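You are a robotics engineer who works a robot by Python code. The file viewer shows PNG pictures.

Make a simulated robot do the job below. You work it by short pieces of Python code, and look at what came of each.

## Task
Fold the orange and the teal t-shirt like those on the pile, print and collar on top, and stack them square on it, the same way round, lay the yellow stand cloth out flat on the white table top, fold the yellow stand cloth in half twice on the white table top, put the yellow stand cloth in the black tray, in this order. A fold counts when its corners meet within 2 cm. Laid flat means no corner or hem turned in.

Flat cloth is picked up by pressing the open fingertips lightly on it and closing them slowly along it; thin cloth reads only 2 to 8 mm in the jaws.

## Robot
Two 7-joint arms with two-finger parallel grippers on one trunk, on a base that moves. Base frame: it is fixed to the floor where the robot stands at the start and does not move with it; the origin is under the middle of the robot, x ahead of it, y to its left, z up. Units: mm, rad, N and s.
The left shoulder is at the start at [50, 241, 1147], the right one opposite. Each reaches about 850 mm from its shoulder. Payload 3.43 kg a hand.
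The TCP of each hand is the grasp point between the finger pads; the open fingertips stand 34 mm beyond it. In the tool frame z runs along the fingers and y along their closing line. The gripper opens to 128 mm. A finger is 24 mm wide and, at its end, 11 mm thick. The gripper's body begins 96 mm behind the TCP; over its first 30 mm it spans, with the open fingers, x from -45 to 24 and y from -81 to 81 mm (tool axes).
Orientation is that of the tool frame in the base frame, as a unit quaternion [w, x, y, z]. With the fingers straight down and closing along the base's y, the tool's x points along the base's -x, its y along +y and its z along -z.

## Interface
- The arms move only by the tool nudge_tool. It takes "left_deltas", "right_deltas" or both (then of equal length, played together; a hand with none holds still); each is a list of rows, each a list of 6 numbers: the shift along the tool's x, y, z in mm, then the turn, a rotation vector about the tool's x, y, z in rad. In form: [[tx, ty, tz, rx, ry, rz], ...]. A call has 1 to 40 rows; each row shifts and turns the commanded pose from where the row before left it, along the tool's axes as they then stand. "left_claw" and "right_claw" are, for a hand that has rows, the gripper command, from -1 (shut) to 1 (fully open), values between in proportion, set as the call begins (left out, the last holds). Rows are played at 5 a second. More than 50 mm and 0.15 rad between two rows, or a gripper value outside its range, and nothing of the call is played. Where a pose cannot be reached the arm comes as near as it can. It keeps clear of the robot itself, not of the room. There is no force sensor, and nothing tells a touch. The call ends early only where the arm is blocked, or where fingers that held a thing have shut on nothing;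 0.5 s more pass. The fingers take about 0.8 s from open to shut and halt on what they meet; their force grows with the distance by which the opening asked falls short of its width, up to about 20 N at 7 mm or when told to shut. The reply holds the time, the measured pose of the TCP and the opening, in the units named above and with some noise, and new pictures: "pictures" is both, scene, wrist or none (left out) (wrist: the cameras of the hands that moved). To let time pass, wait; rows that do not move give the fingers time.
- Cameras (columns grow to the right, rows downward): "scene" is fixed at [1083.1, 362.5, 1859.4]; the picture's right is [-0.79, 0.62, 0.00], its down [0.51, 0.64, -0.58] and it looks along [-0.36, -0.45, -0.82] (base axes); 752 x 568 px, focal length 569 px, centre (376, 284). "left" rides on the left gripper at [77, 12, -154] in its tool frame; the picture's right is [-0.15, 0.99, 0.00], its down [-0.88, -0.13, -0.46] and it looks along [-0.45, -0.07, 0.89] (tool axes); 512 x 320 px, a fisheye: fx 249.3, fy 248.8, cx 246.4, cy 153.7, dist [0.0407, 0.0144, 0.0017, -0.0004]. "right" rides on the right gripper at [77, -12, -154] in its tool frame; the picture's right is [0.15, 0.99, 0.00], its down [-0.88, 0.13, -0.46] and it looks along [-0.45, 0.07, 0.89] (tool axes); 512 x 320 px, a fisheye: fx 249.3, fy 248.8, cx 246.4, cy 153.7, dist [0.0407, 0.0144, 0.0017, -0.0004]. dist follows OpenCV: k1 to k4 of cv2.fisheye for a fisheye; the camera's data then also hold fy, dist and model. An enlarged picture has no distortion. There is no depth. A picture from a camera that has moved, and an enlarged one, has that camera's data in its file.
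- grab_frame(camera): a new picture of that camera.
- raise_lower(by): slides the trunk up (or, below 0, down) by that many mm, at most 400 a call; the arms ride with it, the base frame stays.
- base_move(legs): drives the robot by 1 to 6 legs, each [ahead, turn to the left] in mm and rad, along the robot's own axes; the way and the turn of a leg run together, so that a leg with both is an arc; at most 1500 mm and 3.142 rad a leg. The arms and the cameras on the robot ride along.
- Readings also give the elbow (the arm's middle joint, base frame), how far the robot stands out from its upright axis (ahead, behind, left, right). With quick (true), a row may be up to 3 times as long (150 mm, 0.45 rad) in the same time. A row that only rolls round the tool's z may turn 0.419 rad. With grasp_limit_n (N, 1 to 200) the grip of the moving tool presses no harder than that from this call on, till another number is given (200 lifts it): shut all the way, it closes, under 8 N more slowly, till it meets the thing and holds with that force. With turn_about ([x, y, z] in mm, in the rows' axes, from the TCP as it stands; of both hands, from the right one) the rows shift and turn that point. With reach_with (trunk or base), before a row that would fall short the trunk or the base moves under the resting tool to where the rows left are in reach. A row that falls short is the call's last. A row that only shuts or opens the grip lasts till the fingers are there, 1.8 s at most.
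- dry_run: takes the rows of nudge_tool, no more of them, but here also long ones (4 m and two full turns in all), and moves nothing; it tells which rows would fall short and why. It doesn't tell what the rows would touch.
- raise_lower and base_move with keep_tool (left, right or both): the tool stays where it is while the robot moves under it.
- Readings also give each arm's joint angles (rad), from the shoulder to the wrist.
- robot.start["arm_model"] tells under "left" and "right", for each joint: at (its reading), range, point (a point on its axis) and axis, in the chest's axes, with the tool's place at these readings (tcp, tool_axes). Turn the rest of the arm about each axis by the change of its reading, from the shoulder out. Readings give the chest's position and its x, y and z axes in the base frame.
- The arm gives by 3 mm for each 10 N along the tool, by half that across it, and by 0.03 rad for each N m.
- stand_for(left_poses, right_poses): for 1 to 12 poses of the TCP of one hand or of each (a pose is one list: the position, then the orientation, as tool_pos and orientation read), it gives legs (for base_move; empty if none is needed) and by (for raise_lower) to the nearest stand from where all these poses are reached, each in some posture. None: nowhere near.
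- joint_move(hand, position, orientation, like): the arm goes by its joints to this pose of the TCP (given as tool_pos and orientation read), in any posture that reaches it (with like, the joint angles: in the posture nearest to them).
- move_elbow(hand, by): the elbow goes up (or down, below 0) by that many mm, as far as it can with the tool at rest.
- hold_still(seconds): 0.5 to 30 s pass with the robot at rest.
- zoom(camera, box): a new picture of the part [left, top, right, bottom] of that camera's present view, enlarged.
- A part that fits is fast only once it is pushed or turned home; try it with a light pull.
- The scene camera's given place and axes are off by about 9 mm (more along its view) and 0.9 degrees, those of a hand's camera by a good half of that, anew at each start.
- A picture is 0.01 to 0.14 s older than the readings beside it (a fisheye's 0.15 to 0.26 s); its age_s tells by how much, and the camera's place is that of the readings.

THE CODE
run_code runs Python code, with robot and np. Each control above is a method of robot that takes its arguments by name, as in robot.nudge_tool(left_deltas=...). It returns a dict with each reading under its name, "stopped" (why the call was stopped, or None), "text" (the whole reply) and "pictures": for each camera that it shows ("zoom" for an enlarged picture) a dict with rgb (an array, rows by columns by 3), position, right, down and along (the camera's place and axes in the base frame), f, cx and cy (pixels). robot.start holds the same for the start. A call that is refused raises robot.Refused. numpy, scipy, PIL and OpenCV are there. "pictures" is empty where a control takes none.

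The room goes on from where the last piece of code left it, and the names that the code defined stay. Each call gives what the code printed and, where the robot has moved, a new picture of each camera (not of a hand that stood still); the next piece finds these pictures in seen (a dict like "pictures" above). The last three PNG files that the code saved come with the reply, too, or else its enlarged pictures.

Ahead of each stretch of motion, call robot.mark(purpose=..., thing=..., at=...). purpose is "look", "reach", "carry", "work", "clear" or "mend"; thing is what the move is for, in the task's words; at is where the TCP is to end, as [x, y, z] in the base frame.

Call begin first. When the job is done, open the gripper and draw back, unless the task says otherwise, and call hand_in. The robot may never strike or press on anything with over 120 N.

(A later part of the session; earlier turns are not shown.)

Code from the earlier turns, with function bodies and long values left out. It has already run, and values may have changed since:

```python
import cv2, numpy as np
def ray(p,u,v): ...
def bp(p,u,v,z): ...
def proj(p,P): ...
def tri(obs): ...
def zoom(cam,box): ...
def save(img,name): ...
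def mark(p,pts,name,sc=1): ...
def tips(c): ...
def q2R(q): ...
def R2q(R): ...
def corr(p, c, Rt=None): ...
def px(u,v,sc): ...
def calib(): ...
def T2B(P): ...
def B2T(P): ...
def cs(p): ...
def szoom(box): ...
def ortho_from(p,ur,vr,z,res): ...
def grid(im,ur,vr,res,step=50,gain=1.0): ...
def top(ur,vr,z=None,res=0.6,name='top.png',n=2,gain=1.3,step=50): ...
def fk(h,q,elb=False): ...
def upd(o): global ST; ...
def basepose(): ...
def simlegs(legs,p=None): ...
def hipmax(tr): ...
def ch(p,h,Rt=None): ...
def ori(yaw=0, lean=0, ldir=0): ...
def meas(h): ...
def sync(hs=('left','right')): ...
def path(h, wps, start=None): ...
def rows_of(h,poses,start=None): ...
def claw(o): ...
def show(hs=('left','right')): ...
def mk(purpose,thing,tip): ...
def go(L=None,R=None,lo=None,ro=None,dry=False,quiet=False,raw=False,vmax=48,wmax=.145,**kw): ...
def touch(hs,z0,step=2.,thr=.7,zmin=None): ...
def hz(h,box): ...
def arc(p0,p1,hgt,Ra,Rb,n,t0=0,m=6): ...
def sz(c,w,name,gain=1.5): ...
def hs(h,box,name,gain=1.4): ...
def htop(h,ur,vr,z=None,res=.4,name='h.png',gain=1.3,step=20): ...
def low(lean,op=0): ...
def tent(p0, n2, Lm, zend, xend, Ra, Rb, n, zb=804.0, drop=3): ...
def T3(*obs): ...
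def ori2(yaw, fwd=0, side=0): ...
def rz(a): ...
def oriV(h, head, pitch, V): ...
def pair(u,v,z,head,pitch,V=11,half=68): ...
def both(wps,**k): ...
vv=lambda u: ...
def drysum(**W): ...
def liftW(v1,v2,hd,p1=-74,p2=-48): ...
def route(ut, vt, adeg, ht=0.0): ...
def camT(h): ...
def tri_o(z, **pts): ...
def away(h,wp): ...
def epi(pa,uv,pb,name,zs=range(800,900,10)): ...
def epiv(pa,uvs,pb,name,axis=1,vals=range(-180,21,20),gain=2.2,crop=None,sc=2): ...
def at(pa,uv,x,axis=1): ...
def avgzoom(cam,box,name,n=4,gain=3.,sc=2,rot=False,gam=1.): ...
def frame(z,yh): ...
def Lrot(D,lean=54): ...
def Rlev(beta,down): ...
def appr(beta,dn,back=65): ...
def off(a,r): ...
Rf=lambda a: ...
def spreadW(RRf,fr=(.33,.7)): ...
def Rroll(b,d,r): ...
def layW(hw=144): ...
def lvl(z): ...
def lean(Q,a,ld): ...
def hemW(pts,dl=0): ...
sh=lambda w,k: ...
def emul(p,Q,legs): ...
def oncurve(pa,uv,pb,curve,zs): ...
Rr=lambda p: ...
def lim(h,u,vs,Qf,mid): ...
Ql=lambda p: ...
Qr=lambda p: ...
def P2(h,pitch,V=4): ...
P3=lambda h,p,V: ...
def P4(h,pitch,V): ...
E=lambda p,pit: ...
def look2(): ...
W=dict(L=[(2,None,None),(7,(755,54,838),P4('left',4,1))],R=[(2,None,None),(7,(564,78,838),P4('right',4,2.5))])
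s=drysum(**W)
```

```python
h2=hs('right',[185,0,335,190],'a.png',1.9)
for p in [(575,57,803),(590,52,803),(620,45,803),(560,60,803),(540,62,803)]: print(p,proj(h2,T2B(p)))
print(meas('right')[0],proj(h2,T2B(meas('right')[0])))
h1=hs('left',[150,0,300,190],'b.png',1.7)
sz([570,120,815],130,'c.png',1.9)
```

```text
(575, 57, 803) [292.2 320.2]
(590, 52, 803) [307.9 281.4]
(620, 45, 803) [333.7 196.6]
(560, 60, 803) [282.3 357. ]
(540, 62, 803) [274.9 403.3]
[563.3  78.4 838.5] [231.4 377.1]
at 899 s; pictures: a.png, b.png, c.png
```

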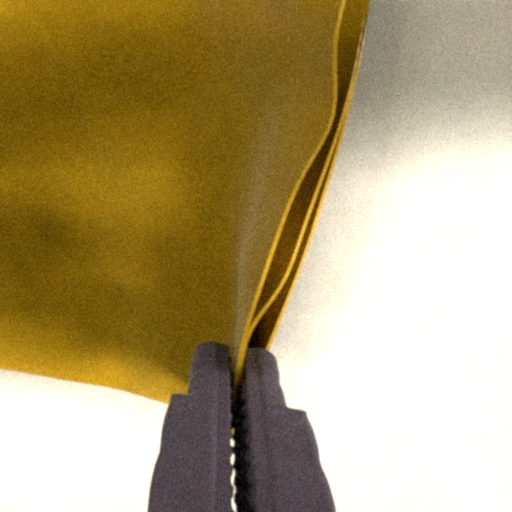

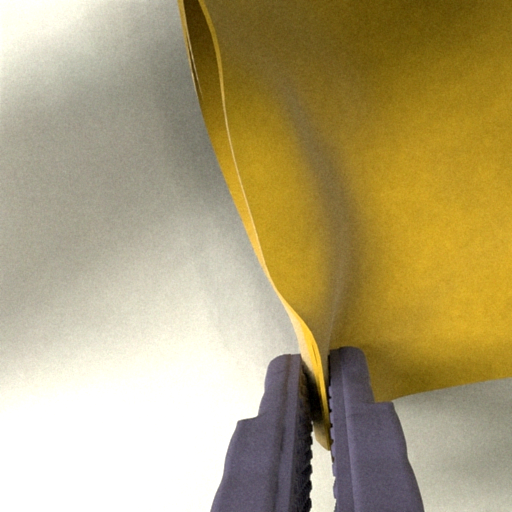

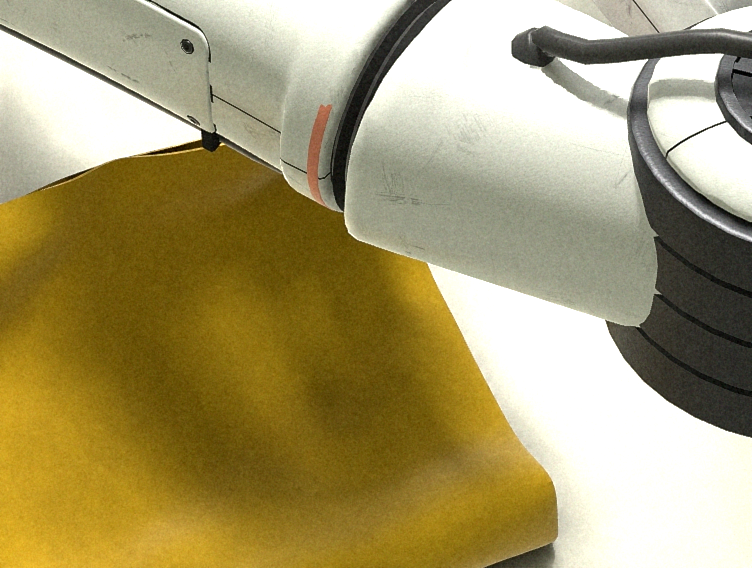

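```python
mk('carry','yellow stand cloth',(759,82,872))
W=dict(L=[(5,(758.5,82,872),P4('left',4,1))],R=[(5,(568,106,872),P4('right',6,2.5))])
s=drysum(**W);print(s[:200])
if 'every row' in s: go(**W)
h2=hs('right',[185,0,335,190],'a.png',1.9)
h1=hs('left',[150,0,300,190],'b.png',1.7)
sz([680,110,835],230,'c.png',1.9)
```

```text
every row is in reach
t 900.0 rows 5
left tip [758.2  82.7 872.5] err [-0.3  0.7  0.5] ang 0.3 open 7.5 q [1.69, -0.0, -1.78, 1.16, -1.41, 1.5, -2.13]
right tip [567.5 106.8 872.1] err [-0.5  0.8  0.1] ang 0.2 open 3.4 q [1.53, 0.32, -1.57, 2.14, -1.69, 1.51, 1.96]
at 900 s; pictures: scene, right, left, a.png, b.png, c.png
```

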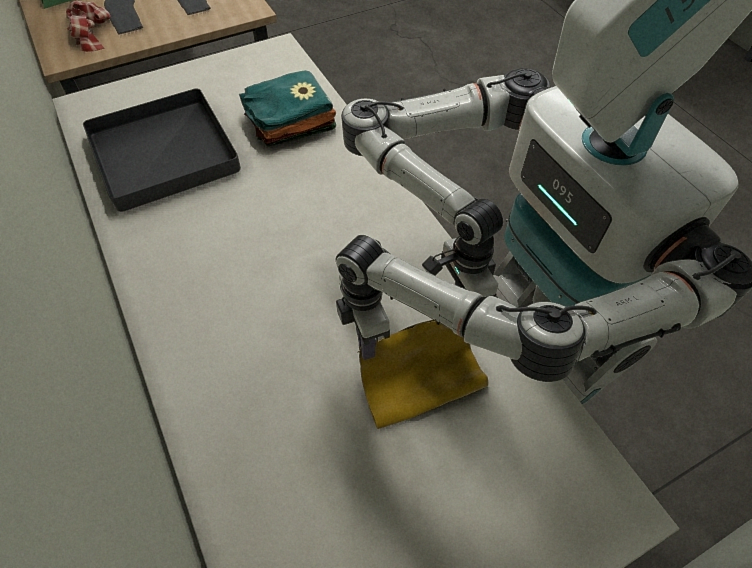

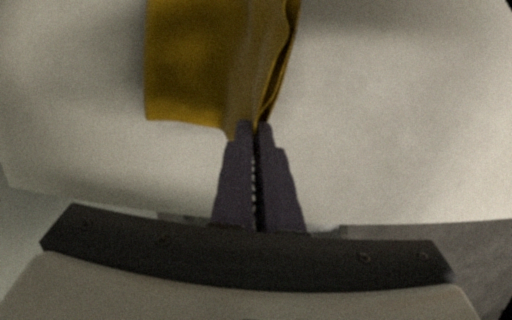

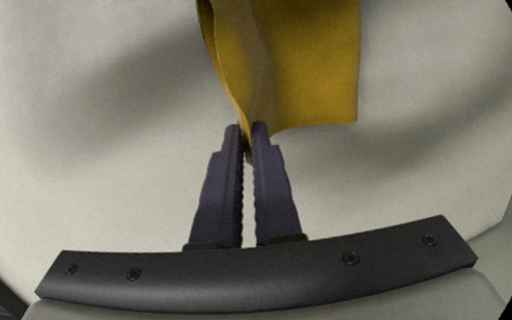

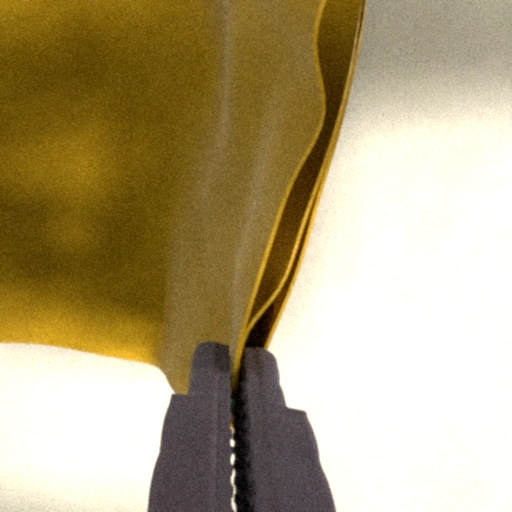

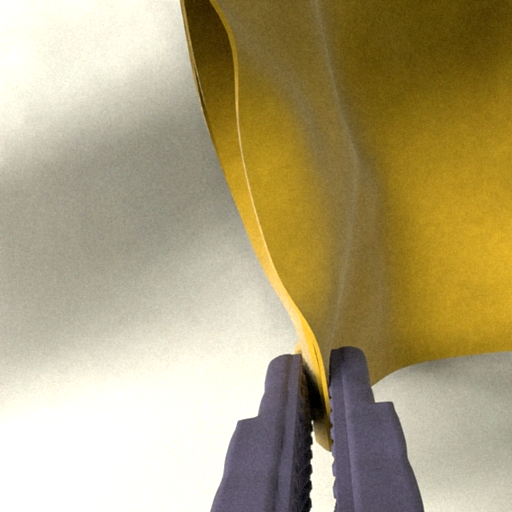

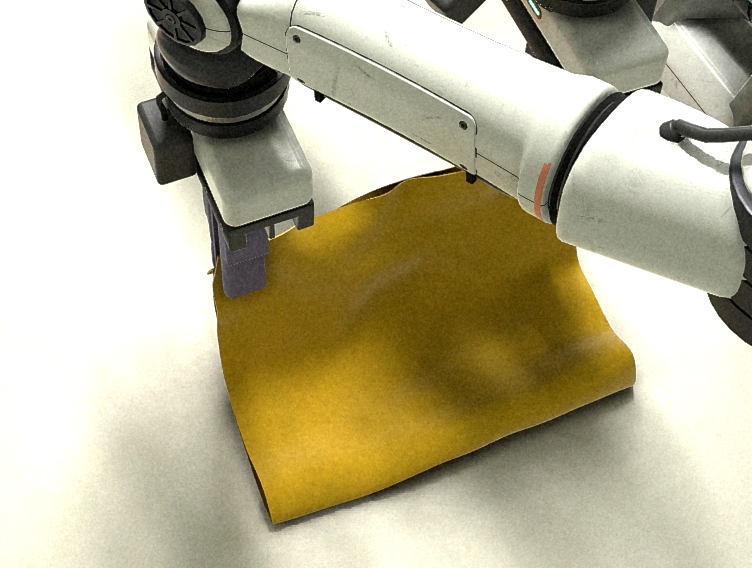

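```python
mk('carry','yellow stand cloth',(766,140,1020))
W=both([(4,667,128,925,-97.2,2),(10,671,160,1020,-97.2,0)],V=2.5,half=95)
s=drysum(**W);print(s[:200])
if 'every row' in s: go(**W)
h2=hs('right',[185,0,335,190],'a.png',1.9)
h1=hs('left',[150,0,300,190],'b.png',1.7)
sz([690,160,930],230,'c.png',1.9)
```

```text
every row is in reach
t 902.6 rows 10
left tip [ 765.3  149.2 1019.9] err [ 0.   1.1 -0.1] ang 0.2 open 7.5 q [1.89, 0.2, -1.62, 1.18, -1.25, 1.73, -2.26]
right tip [ 575.8  172.3 1020.4] err [-0.9  0.4  0.4] ang 0.4 open 3.4 q [1.86, 0.01, -1.38, 1.72, -1.29, 1.72, 1.89]
at 903 s; pictures: scene, right, left, a.png, b.png, c.png
```

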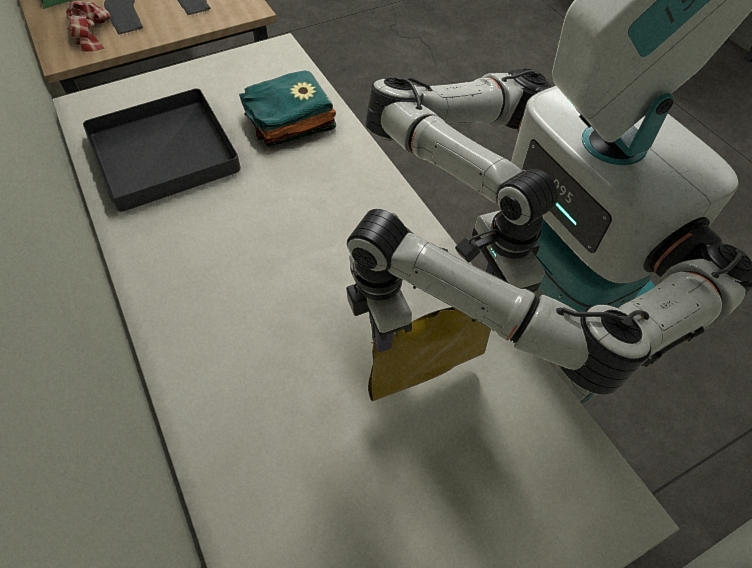

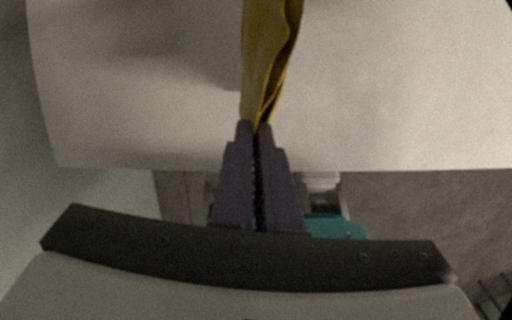

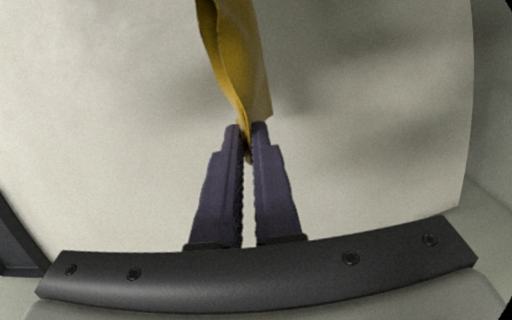

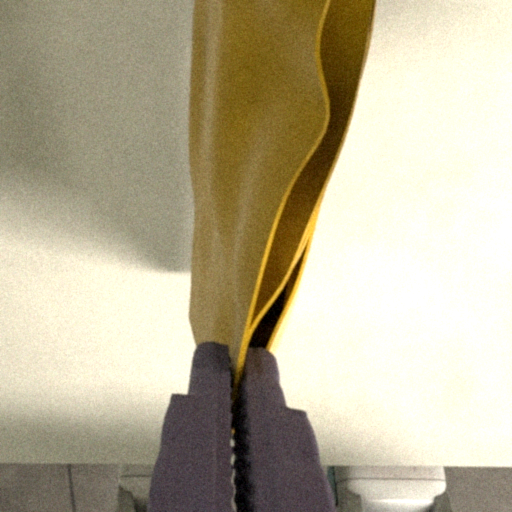

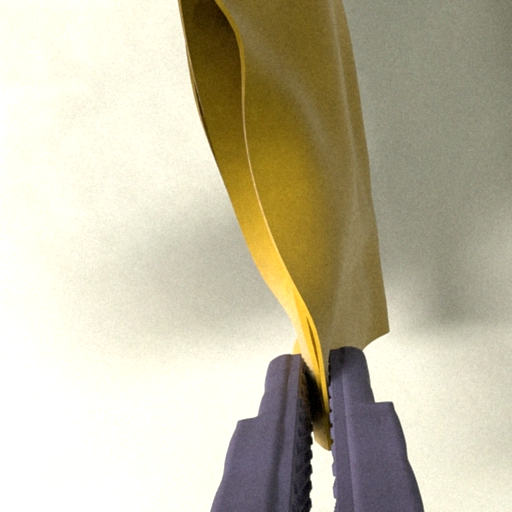

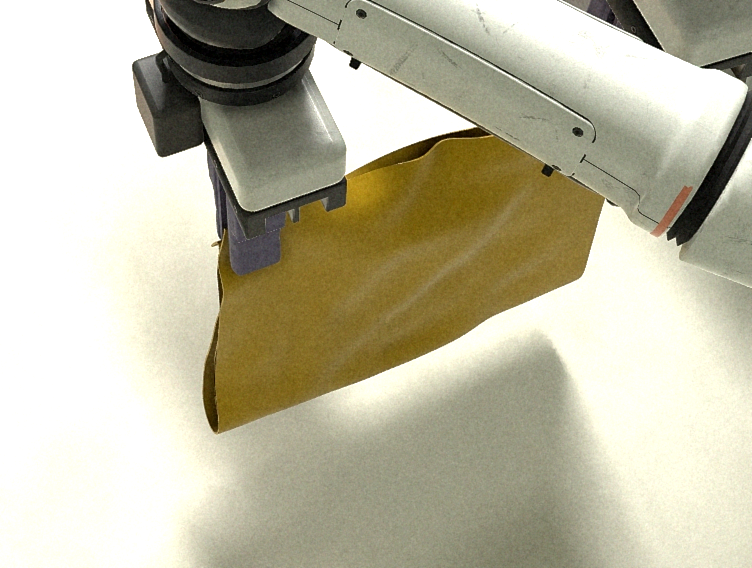

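```python
n=20;wps=[]
for i in range(1,n+1):
    f=i/n;f=f*f*(3-2*f)
    wps.append((i,671+(700-671)*f,160+(103-160)*f,1020+(1115-1020)*f,-97.2*(1-f),-22*f))
W=both(wps,V=2.5,half=95)
mk('carry','yellow stand cloth',W['L'][-1][1])
s=drysum(**W);print(s[:300])
if 'every row' in s: go(**W)
h2=hs('right',[165,0,345,190],'a.png',1.9)
sz([700,100,1020],230,'c.png',1.9)
top((740,1160),(-920,-500),z=855,res=.6,name='b.png',gain=1.6,step=50)
```

```text
every row is in reach
t 907.7 rows 20
left tip [ 700.1  198.9 1115.1] err [0.1 0.9 0.1] ang 0.2 open 6.5 q [2.31, 0.57, -1.69, 1.9, -1.25, 1.51, -0.26]
right tip [ 698.4    7.3 1115.3] err [-1.6 -0.7  0.3] ang 0.4 open 3.4 q [2.06, 0.56, -1.39, 1.9, -1.4, 1.72, -0.2]
at 908 s; pictures: scene, right, left, a.png, c.png, b.png
```

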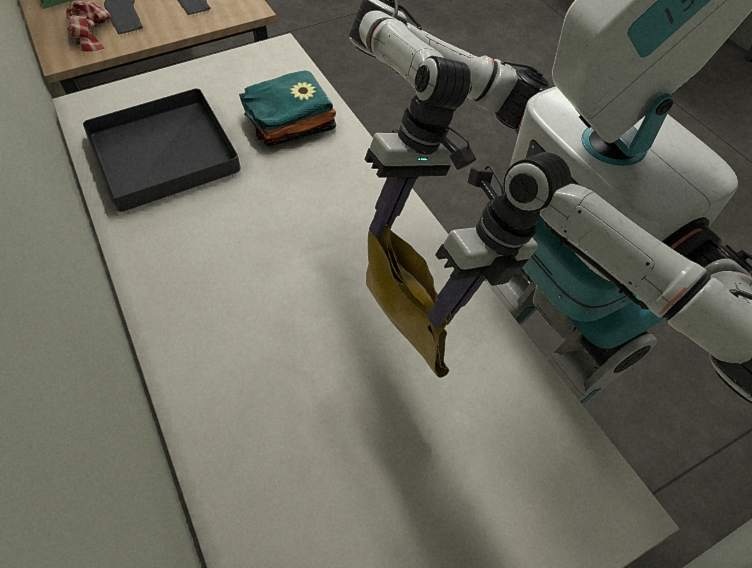

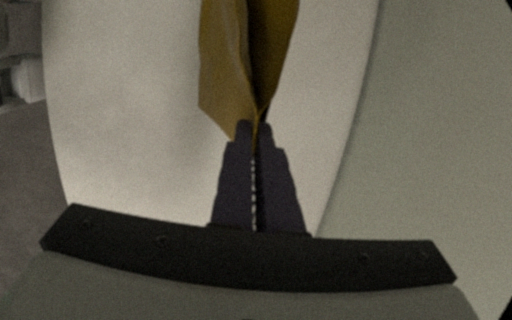

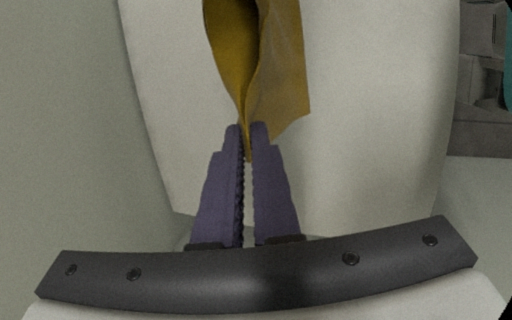

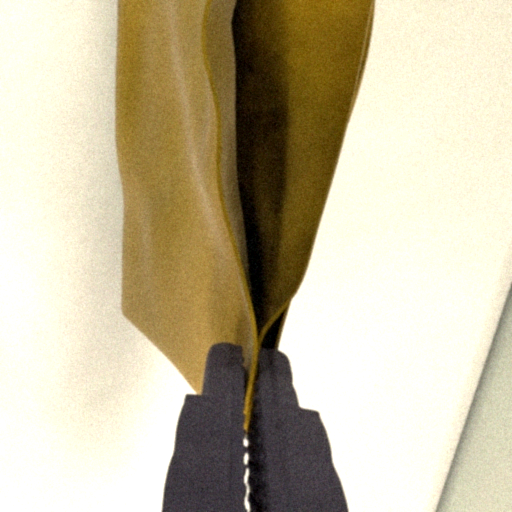

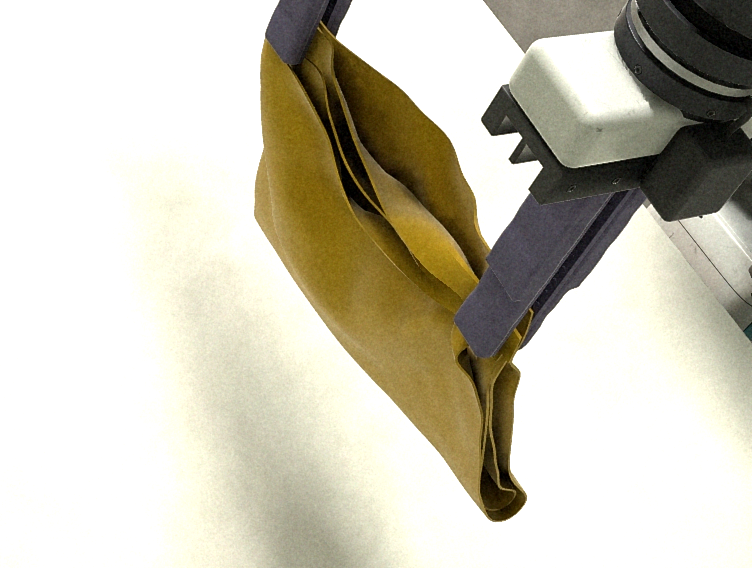

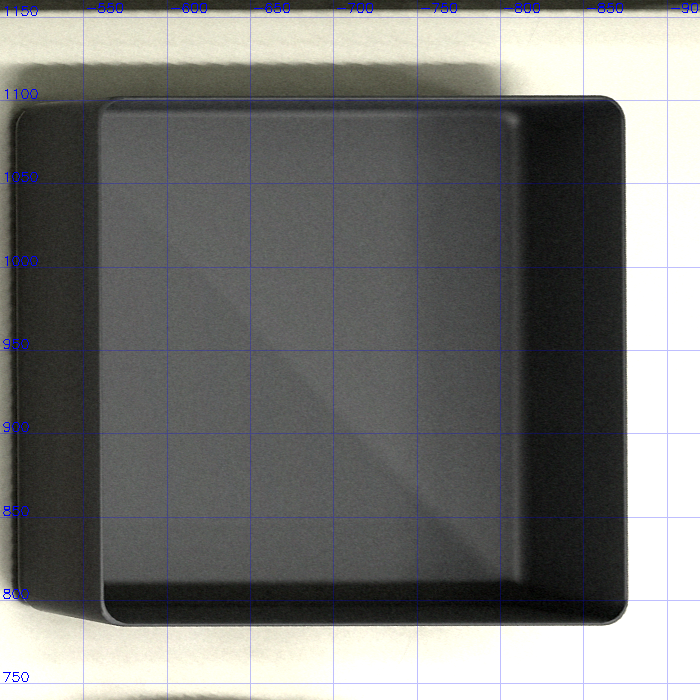

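```python
sz([700,205,1100],55,'a.png',2.1)
sz([700,10,1110],55,'b.png',2.1)
hs('left',[210,85,290,175],'c.png',1.9)
r=90
legs=[[-r*np.pi/2,-np.pi/2],[808,0],[r*np.pi/2,np.pi/2]]
tr=simlegs(legs);print(basepose(),tr[49],tr[99],tr[-1],hipmax(tr))
W=both([(8,1010,-718,1080,0,-40),(13,1030,-718,985,0,-40),(24,870,-718,825,0,-18)],V=2.5,half=95)
WE={k:[(t,*emul(p,Q,legs)) for t,p,Q in v] for k,v in W.items()}
print(drysum(**WE))
```

```text
(np.float64(258.118934233149), np.float64(103.46528785222277), np.float64(-0.0008368528876023518)) [168.2 193.5  -1.6] [ 167.5 -614.5   -1.6] [ 257.4 -704.5   -0. ] 398.9930869313704
every row is in reach
at 908 s; pictures: scene, a.png, b.png, c.png
```

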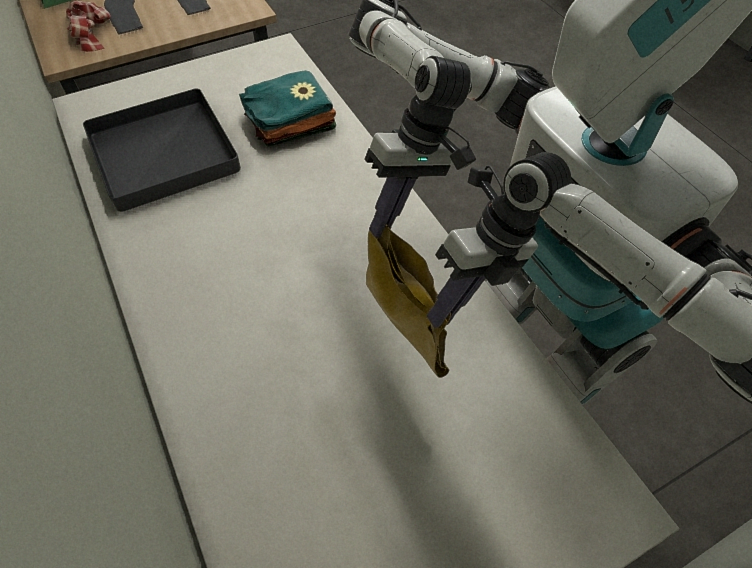

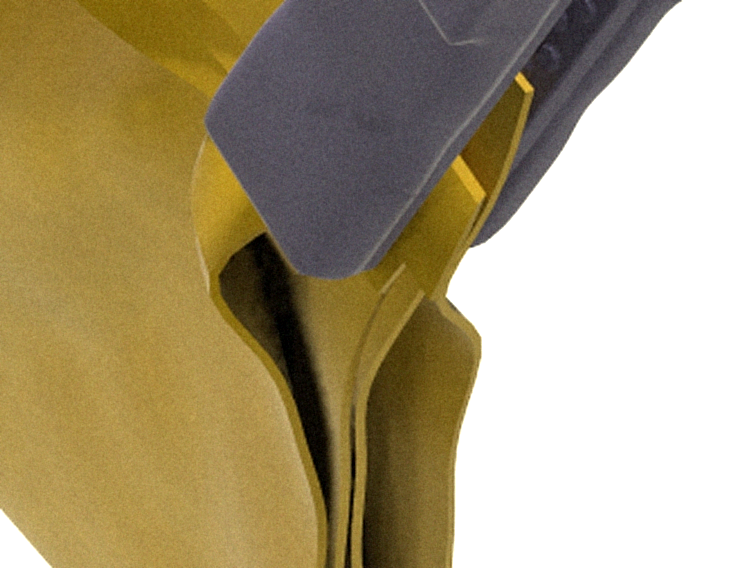

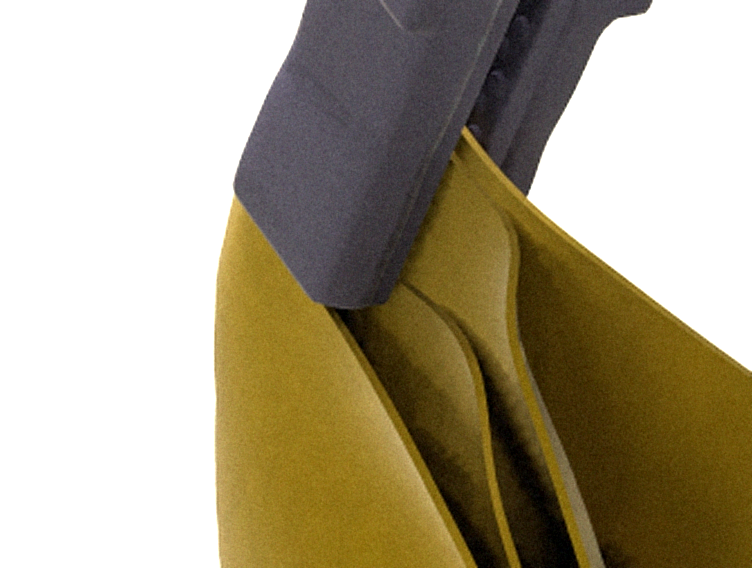

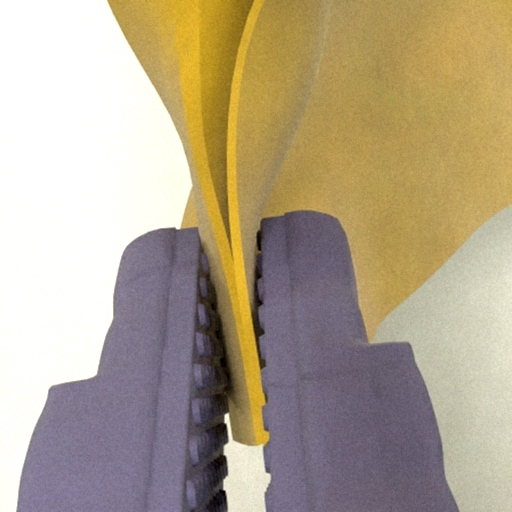

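```python
mk('carry','yellow stand cloth',(262,-1056,1115))
o=upd(robot.base_move(legs=legs[:2]));print(o['stopped'],basepose());sync();show()
hs('right',[165,0,345,190],'a.png',1.9)
hs('left',[160,0,340,190],'b.png',1.9)
```

```text
None (np.float64(162.4288947790302), np.float64(-608.5049828397979), np.float64(-1.5708368528876024))
left tip [  256.8 -1051.8  1115.1] err [0. 0. 0.] ang 0.0 open 6.5 q [2.31, 0.56, -1.68, 1.9, -1.25, 1.51, -0.26]
right tip [   66.1 -1050.   1115.7] err [0. 0. 0.] ang 0.0 open 3.4 q [2.06, 0.57, -1.39, 1.91, -1.4, 1.72, -0.2]
at 917 s; pictures: scene, right, left, a.png, b.png
```

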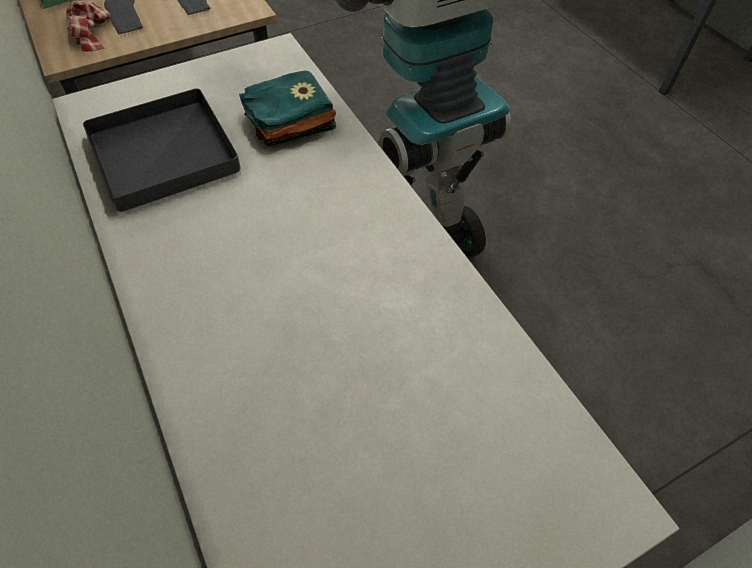

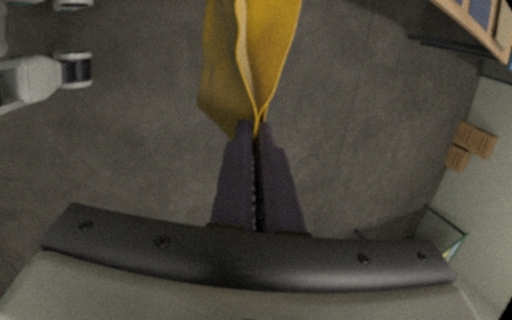

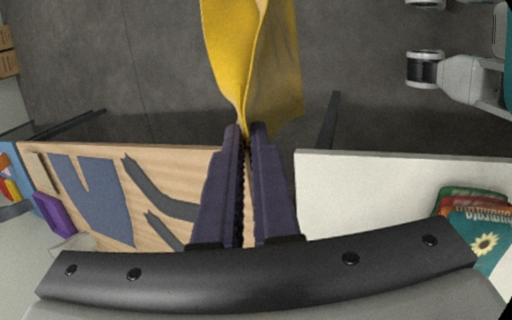

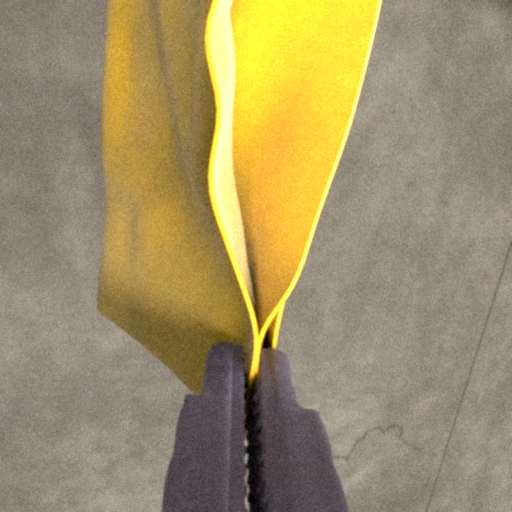

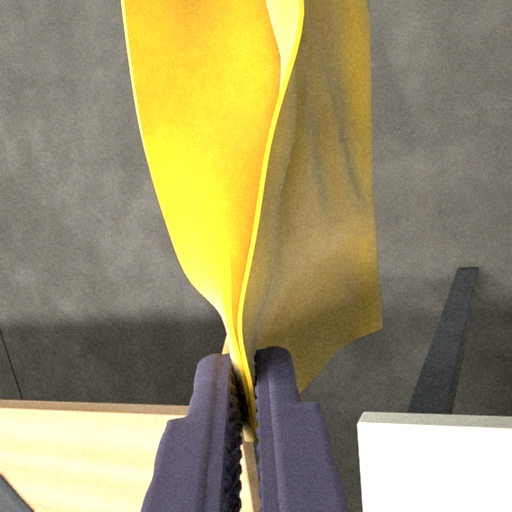

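```python
lg=[[95*np.pi/2,np.pi/2]];tr=simlegs(lg);print(tr[-1],hipmax(tr))
mk('carry','yellow stand cloth',(700,-608,1115))
o=upd(robot.base_move(legs=lg));print(o['stopped'],basepose());sync();show()
sz([720,-700,1000],200,'a.png',1.9)
hs('right',[165,0,345,190],'b.png',1.9)
```

```text
[ 257.4 -703.5   -0. ] 396.8947157410272
None (np.float64(257.13005154284593), np.float64(-702.3373381741663), np.float64(-0.012836852887602362))
left tip [ 701.8 -615.1 1115.2] err [0. 0. 0.] ang 0.0 open 6.1 q [2.31, 0.57, -1.68, 1.9, -1.25, 1.51, -0.26]
right tip [ 698.9 -805.8 1115.8] err [0. 0. 0.] ang 0.0 open 3.4 q [2.06, 0.57, -1.39, 1.9, -1.4, 1.72, -0.21]
at 922 s; pictures: scene, right, left, a.png, b.png
```

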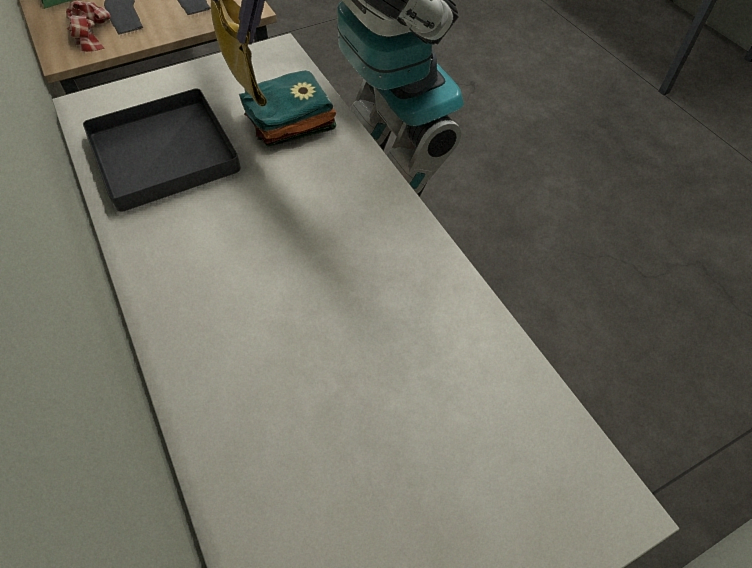

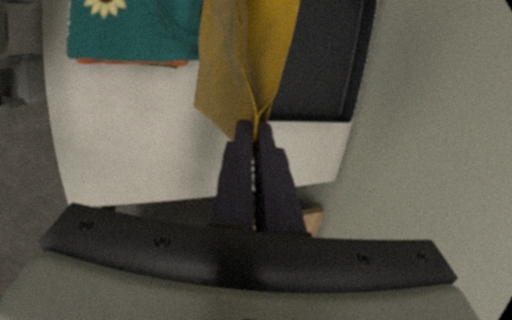

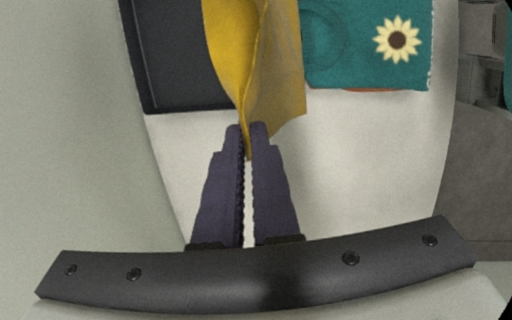

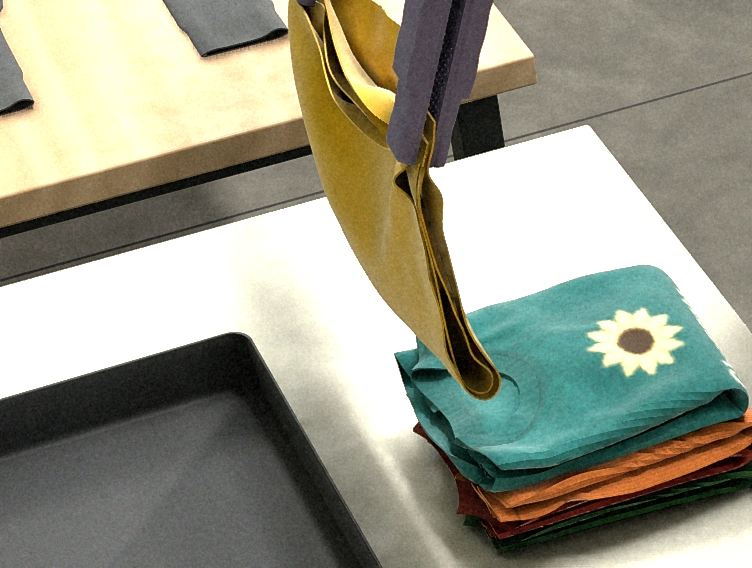

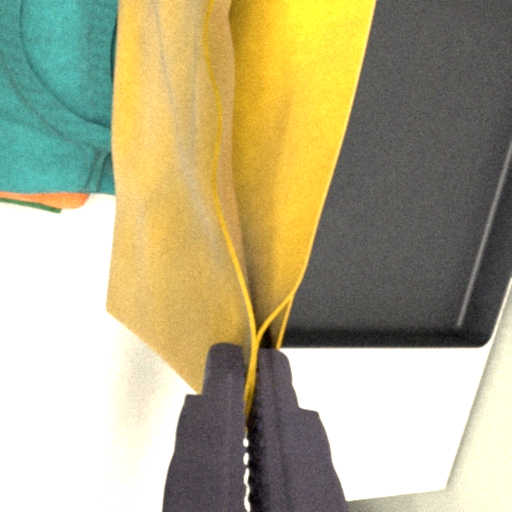

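```python
W=both([(5,850,-713,1100,0,-32),(10,1000,-716,1050,0,-46),(15,1045,-716,1005,0,-50)],V=2.5,half=95)
mk('carry','yellow stand cloth',W['L'][-1][1])
s=drysum(**W);print(s[:300])
if 'every row' in s: go(**W)
s1=sz([1020,-660,900],190,'a.png',1.9)
h1=hs('left',[130,0,400,220],'b.png',1.7)
for p in [(1050,-600,830),(1070,-600,830),(1050,-600,810)]: print(p,proj(s1,T2B(p)))
```

```text
every row is in reach
t 925.4 rows 15
left tip [1045.  -621.2 1004.5] err [-0.  -0.2 -0.5] ang 0.3 open 5.4 q [1.8, 0.23, -1.92, 1.04, -1.95, 0.85, -0.5]
right tip [1044.6 -811.7 1004.2] err [-0.4 -0.7 -0.8] ang 0.1 open 3.4 q [1.66, 0.28, -1.62, 1.05, -2.14, 0.96, -0.62]
(1050, -600, 830) [391.4 445.6]
(1070, -600, 830) [358.8 456.2]
(1050, -600, 810) [402.  468.3]
at 926 s; pictures: scene, right, left, a.png, b.png
```

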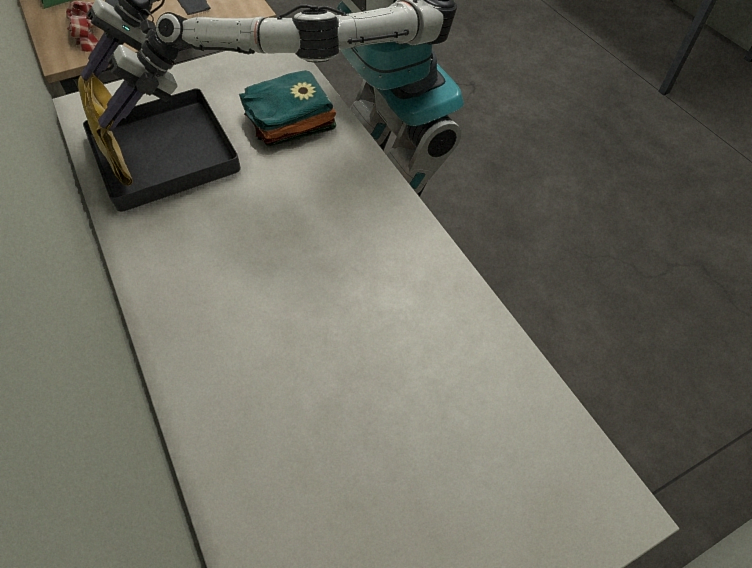

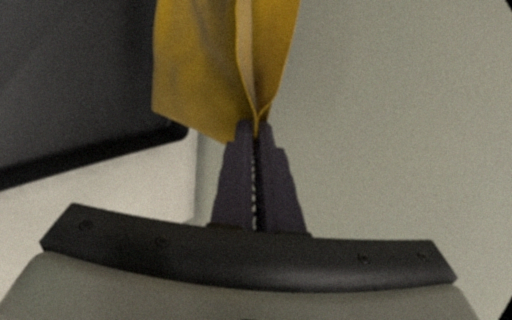

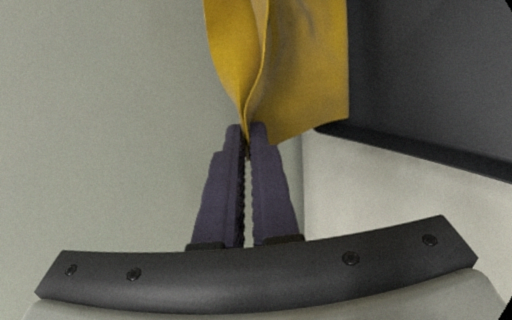

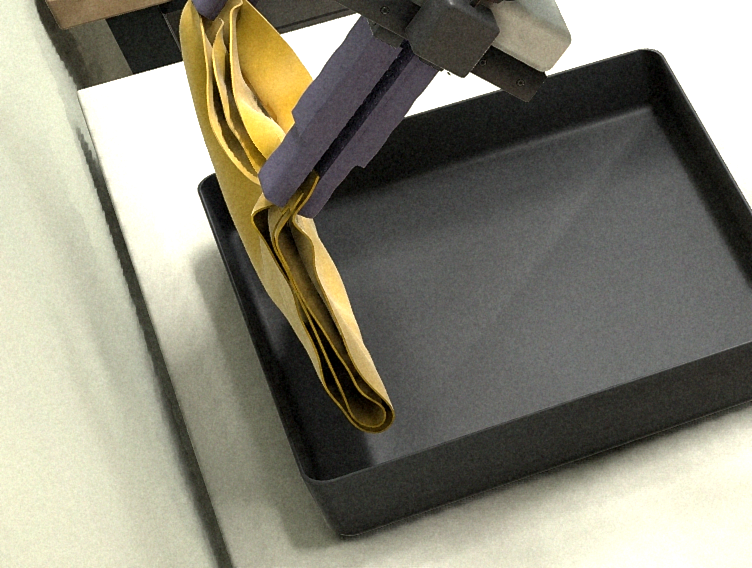

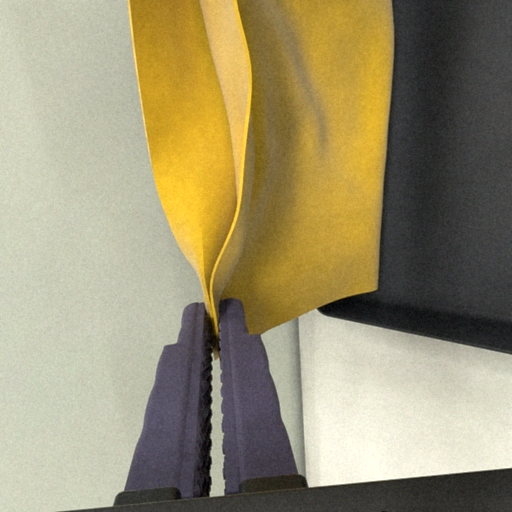

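```python
W=both([(3,1046,-716,975,0,-50),(7,1016,-716,935,0,-48),(11,968,-716,885,0,-44),(15,926,-716,845,0,-38)],V=2.5,half=95)
mk('carry','yellow stand cloth',W['L'][-1][1])
s=drysum(**W);print(s[:300])
if 'every row' in s: go(**W)
s1=sz([980,-660,840],190,'a.png',1.9)
htop('left',(820,1110),(-740,-550),z=812,res=.4,name='b.png',gain=1.7,step=20)
htop('right',(820,1110),(-890,-700),z=812,res=.4,name='c.png',gain=1.9,step=20)
```

```text
every row is in reach
t 929.0 rows 15
left tip [ 925.7 -620.9  844.7] err [-0.3  0.1 -0.3] ang 0.2 open 5.4 q [1.7, 0.35, -2.05, 1.46, -2.12, 0.89, -0.13]
right tip [ 926.5 -811.5  844.9] err [ 0.5 -0.5 -0.1] ang 0.2 open 3.4 q [1.49, 0.44, -1.74, 1.46, -2.24, 1.03, -0.32]
at 929 s; pictures: scene, right, left, a.png, b.png, c.png
```

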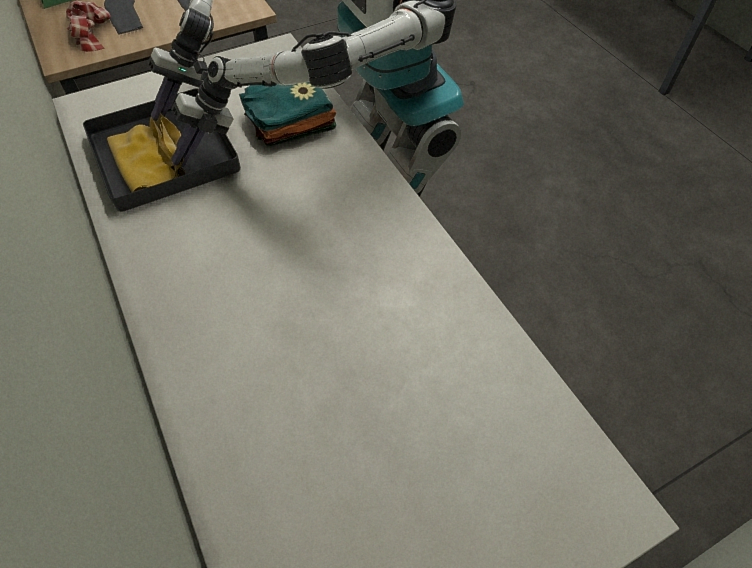

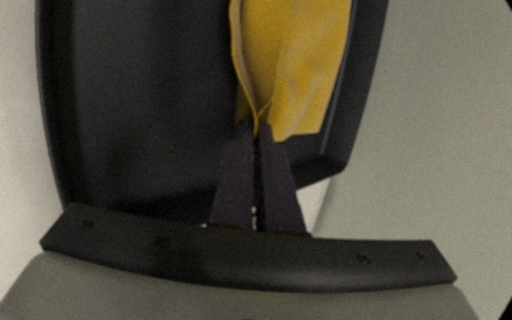

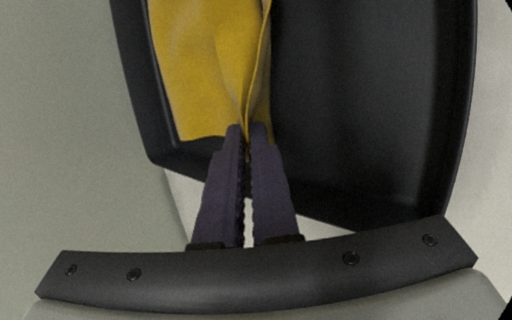

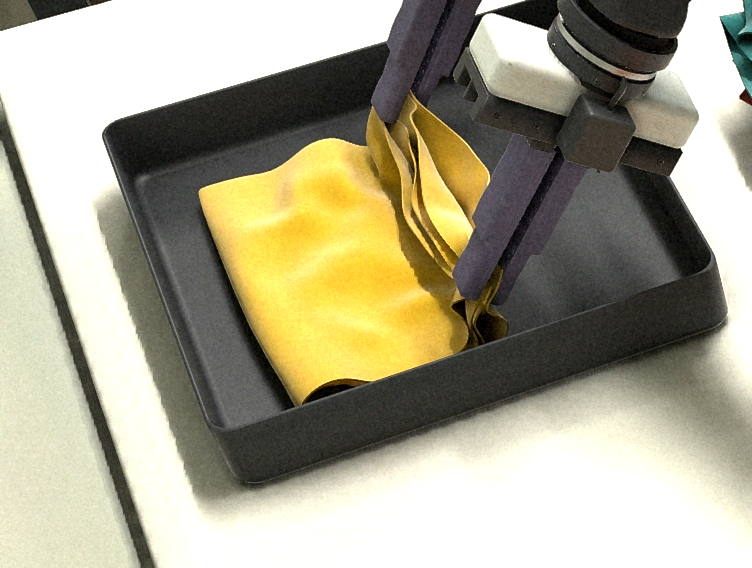

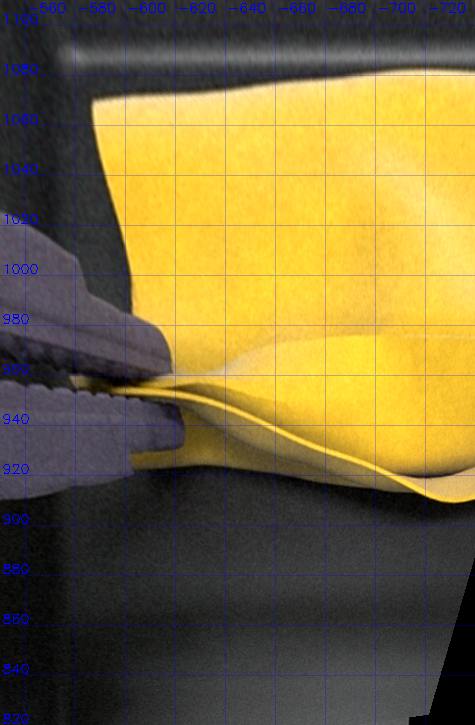

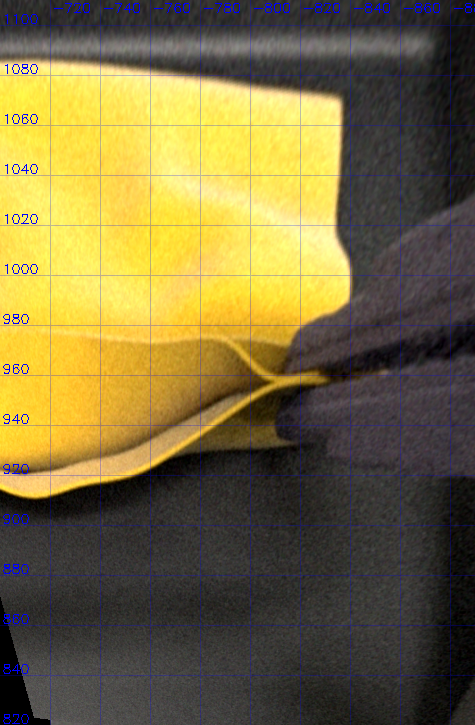

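```python
W=both([(4,900,-716,836,0,-36),(8,878,-716,823,0,-34)],V=2.5,half=96)
mk('carry','yellow stand cloth',W['L'][-1][1])
s=drysum(**W);print(s[:300])
if 'every row' in s: go(**W)
s1=sz([960,-680,820],160,'a.png',1.7)
htop('left',(820,1110),(-740,-550),z=812,res=.4,name='b.png',gain=1.3,step=20)
htop('right',(820,1110),(-890,-700),z=812,res=.4,name='c.png',gain=1.4,step=20)
```

```text
every row is in reach
t 931.2 rows 8
left tip [ 878.1 -620.2  822.9] err [ 0.1 -0.2 -0.1] ang 0.3 open 5.4 q [1.69, 0.4, -2.06, 1.61, -2.14, 0.94, -0.05]
right tip [ 877.5 -812.7  823. ] err [-0.5 -0.7 -0. ] ang 0.1 open 3.4 q [1.47, 0.5, -1.75, 1.62, -2.25, 1.1, -0.25]
at 931 s; pictures: scene, right, left, a.png, b.png, c.png
```

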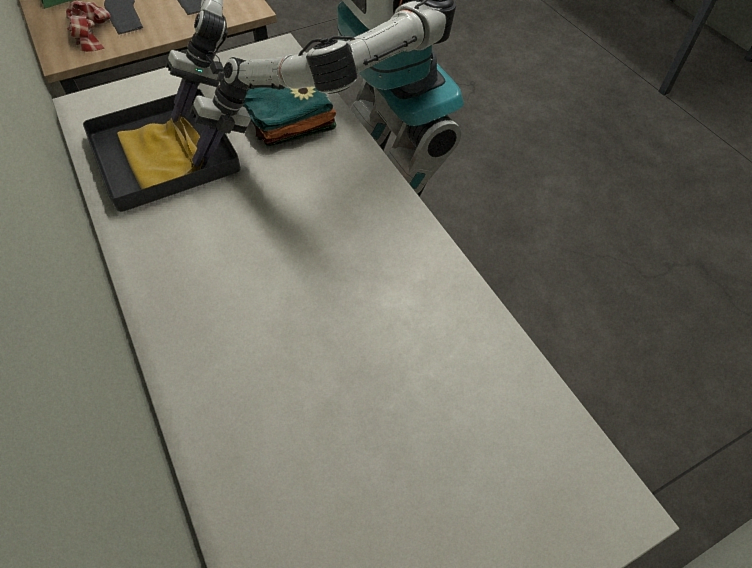

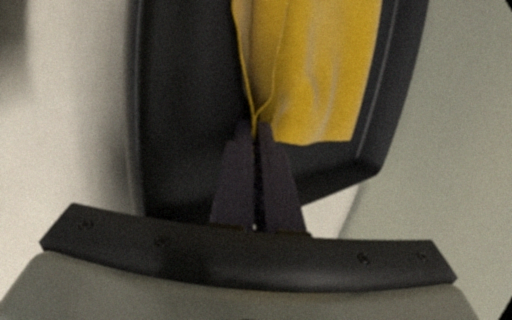

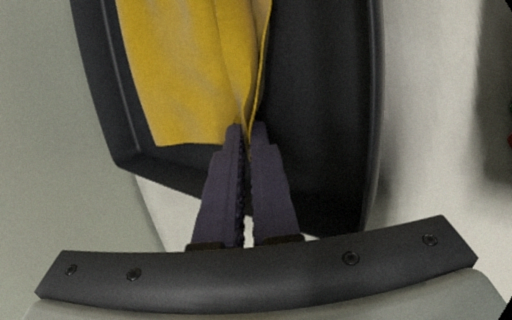

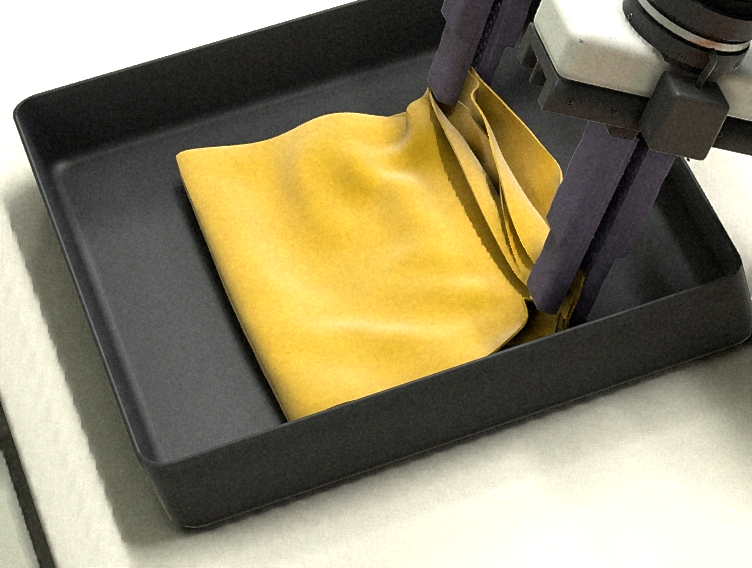

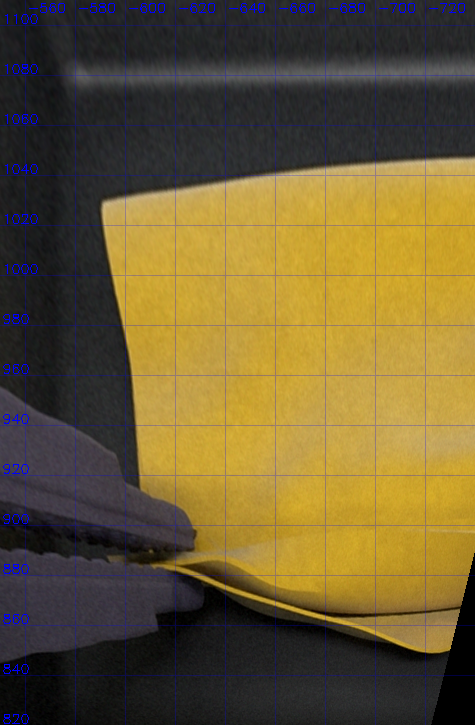

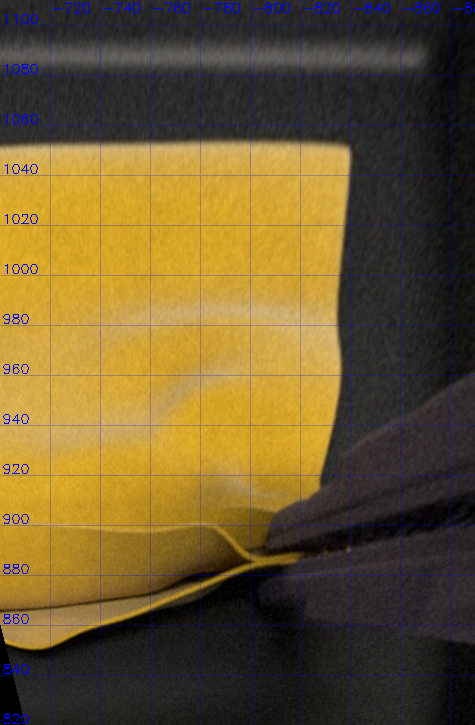

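```python
W=both([(3,878,-716,824,0,-33),(6,862,-716,830,0,-22),(9,845,-716,840,0,-12),(13,848,-716,880,0,-8)],V=2.5,half=96)
mk('clear','yellow stand cloth',W['L'][-1][1])
s=drysum(**W);print(s[:300])
if 'every row' in s: go(**W,lo=26,ro=26,grasp_limit_n=25)
s1=sz([940,-680,820],160,'a.png',1.7)
htop('left',(800,1070),(-740,-560),z=812,res=.35,name='b.png',gain=1.3,step=20)
htop('right',(800,1070),(-880,-700),z=812,res=.35,name='c.png',gain=1.4,step=20)
```

```text
every row is in reach
t 934.2 rows 13
left tip [ 847.8 -619.7  880. ] err [-0.2  0.3  0. ] ang 0.1 open 25.5 q [1.75, 0.31, -1.88, 1.24, -1.41, 1.27, -0.67]
right tip [ 847.7 -812.3  879.5] err [-0.3 -0.3 -0.5] ang 0.2 open 26.5 q [1.6, 0.36, -1.62, 1.24, -1.61, 1.42, -0.7]
at 934 s; pictures: scene, right, left, a.png, b.png, c.png
```

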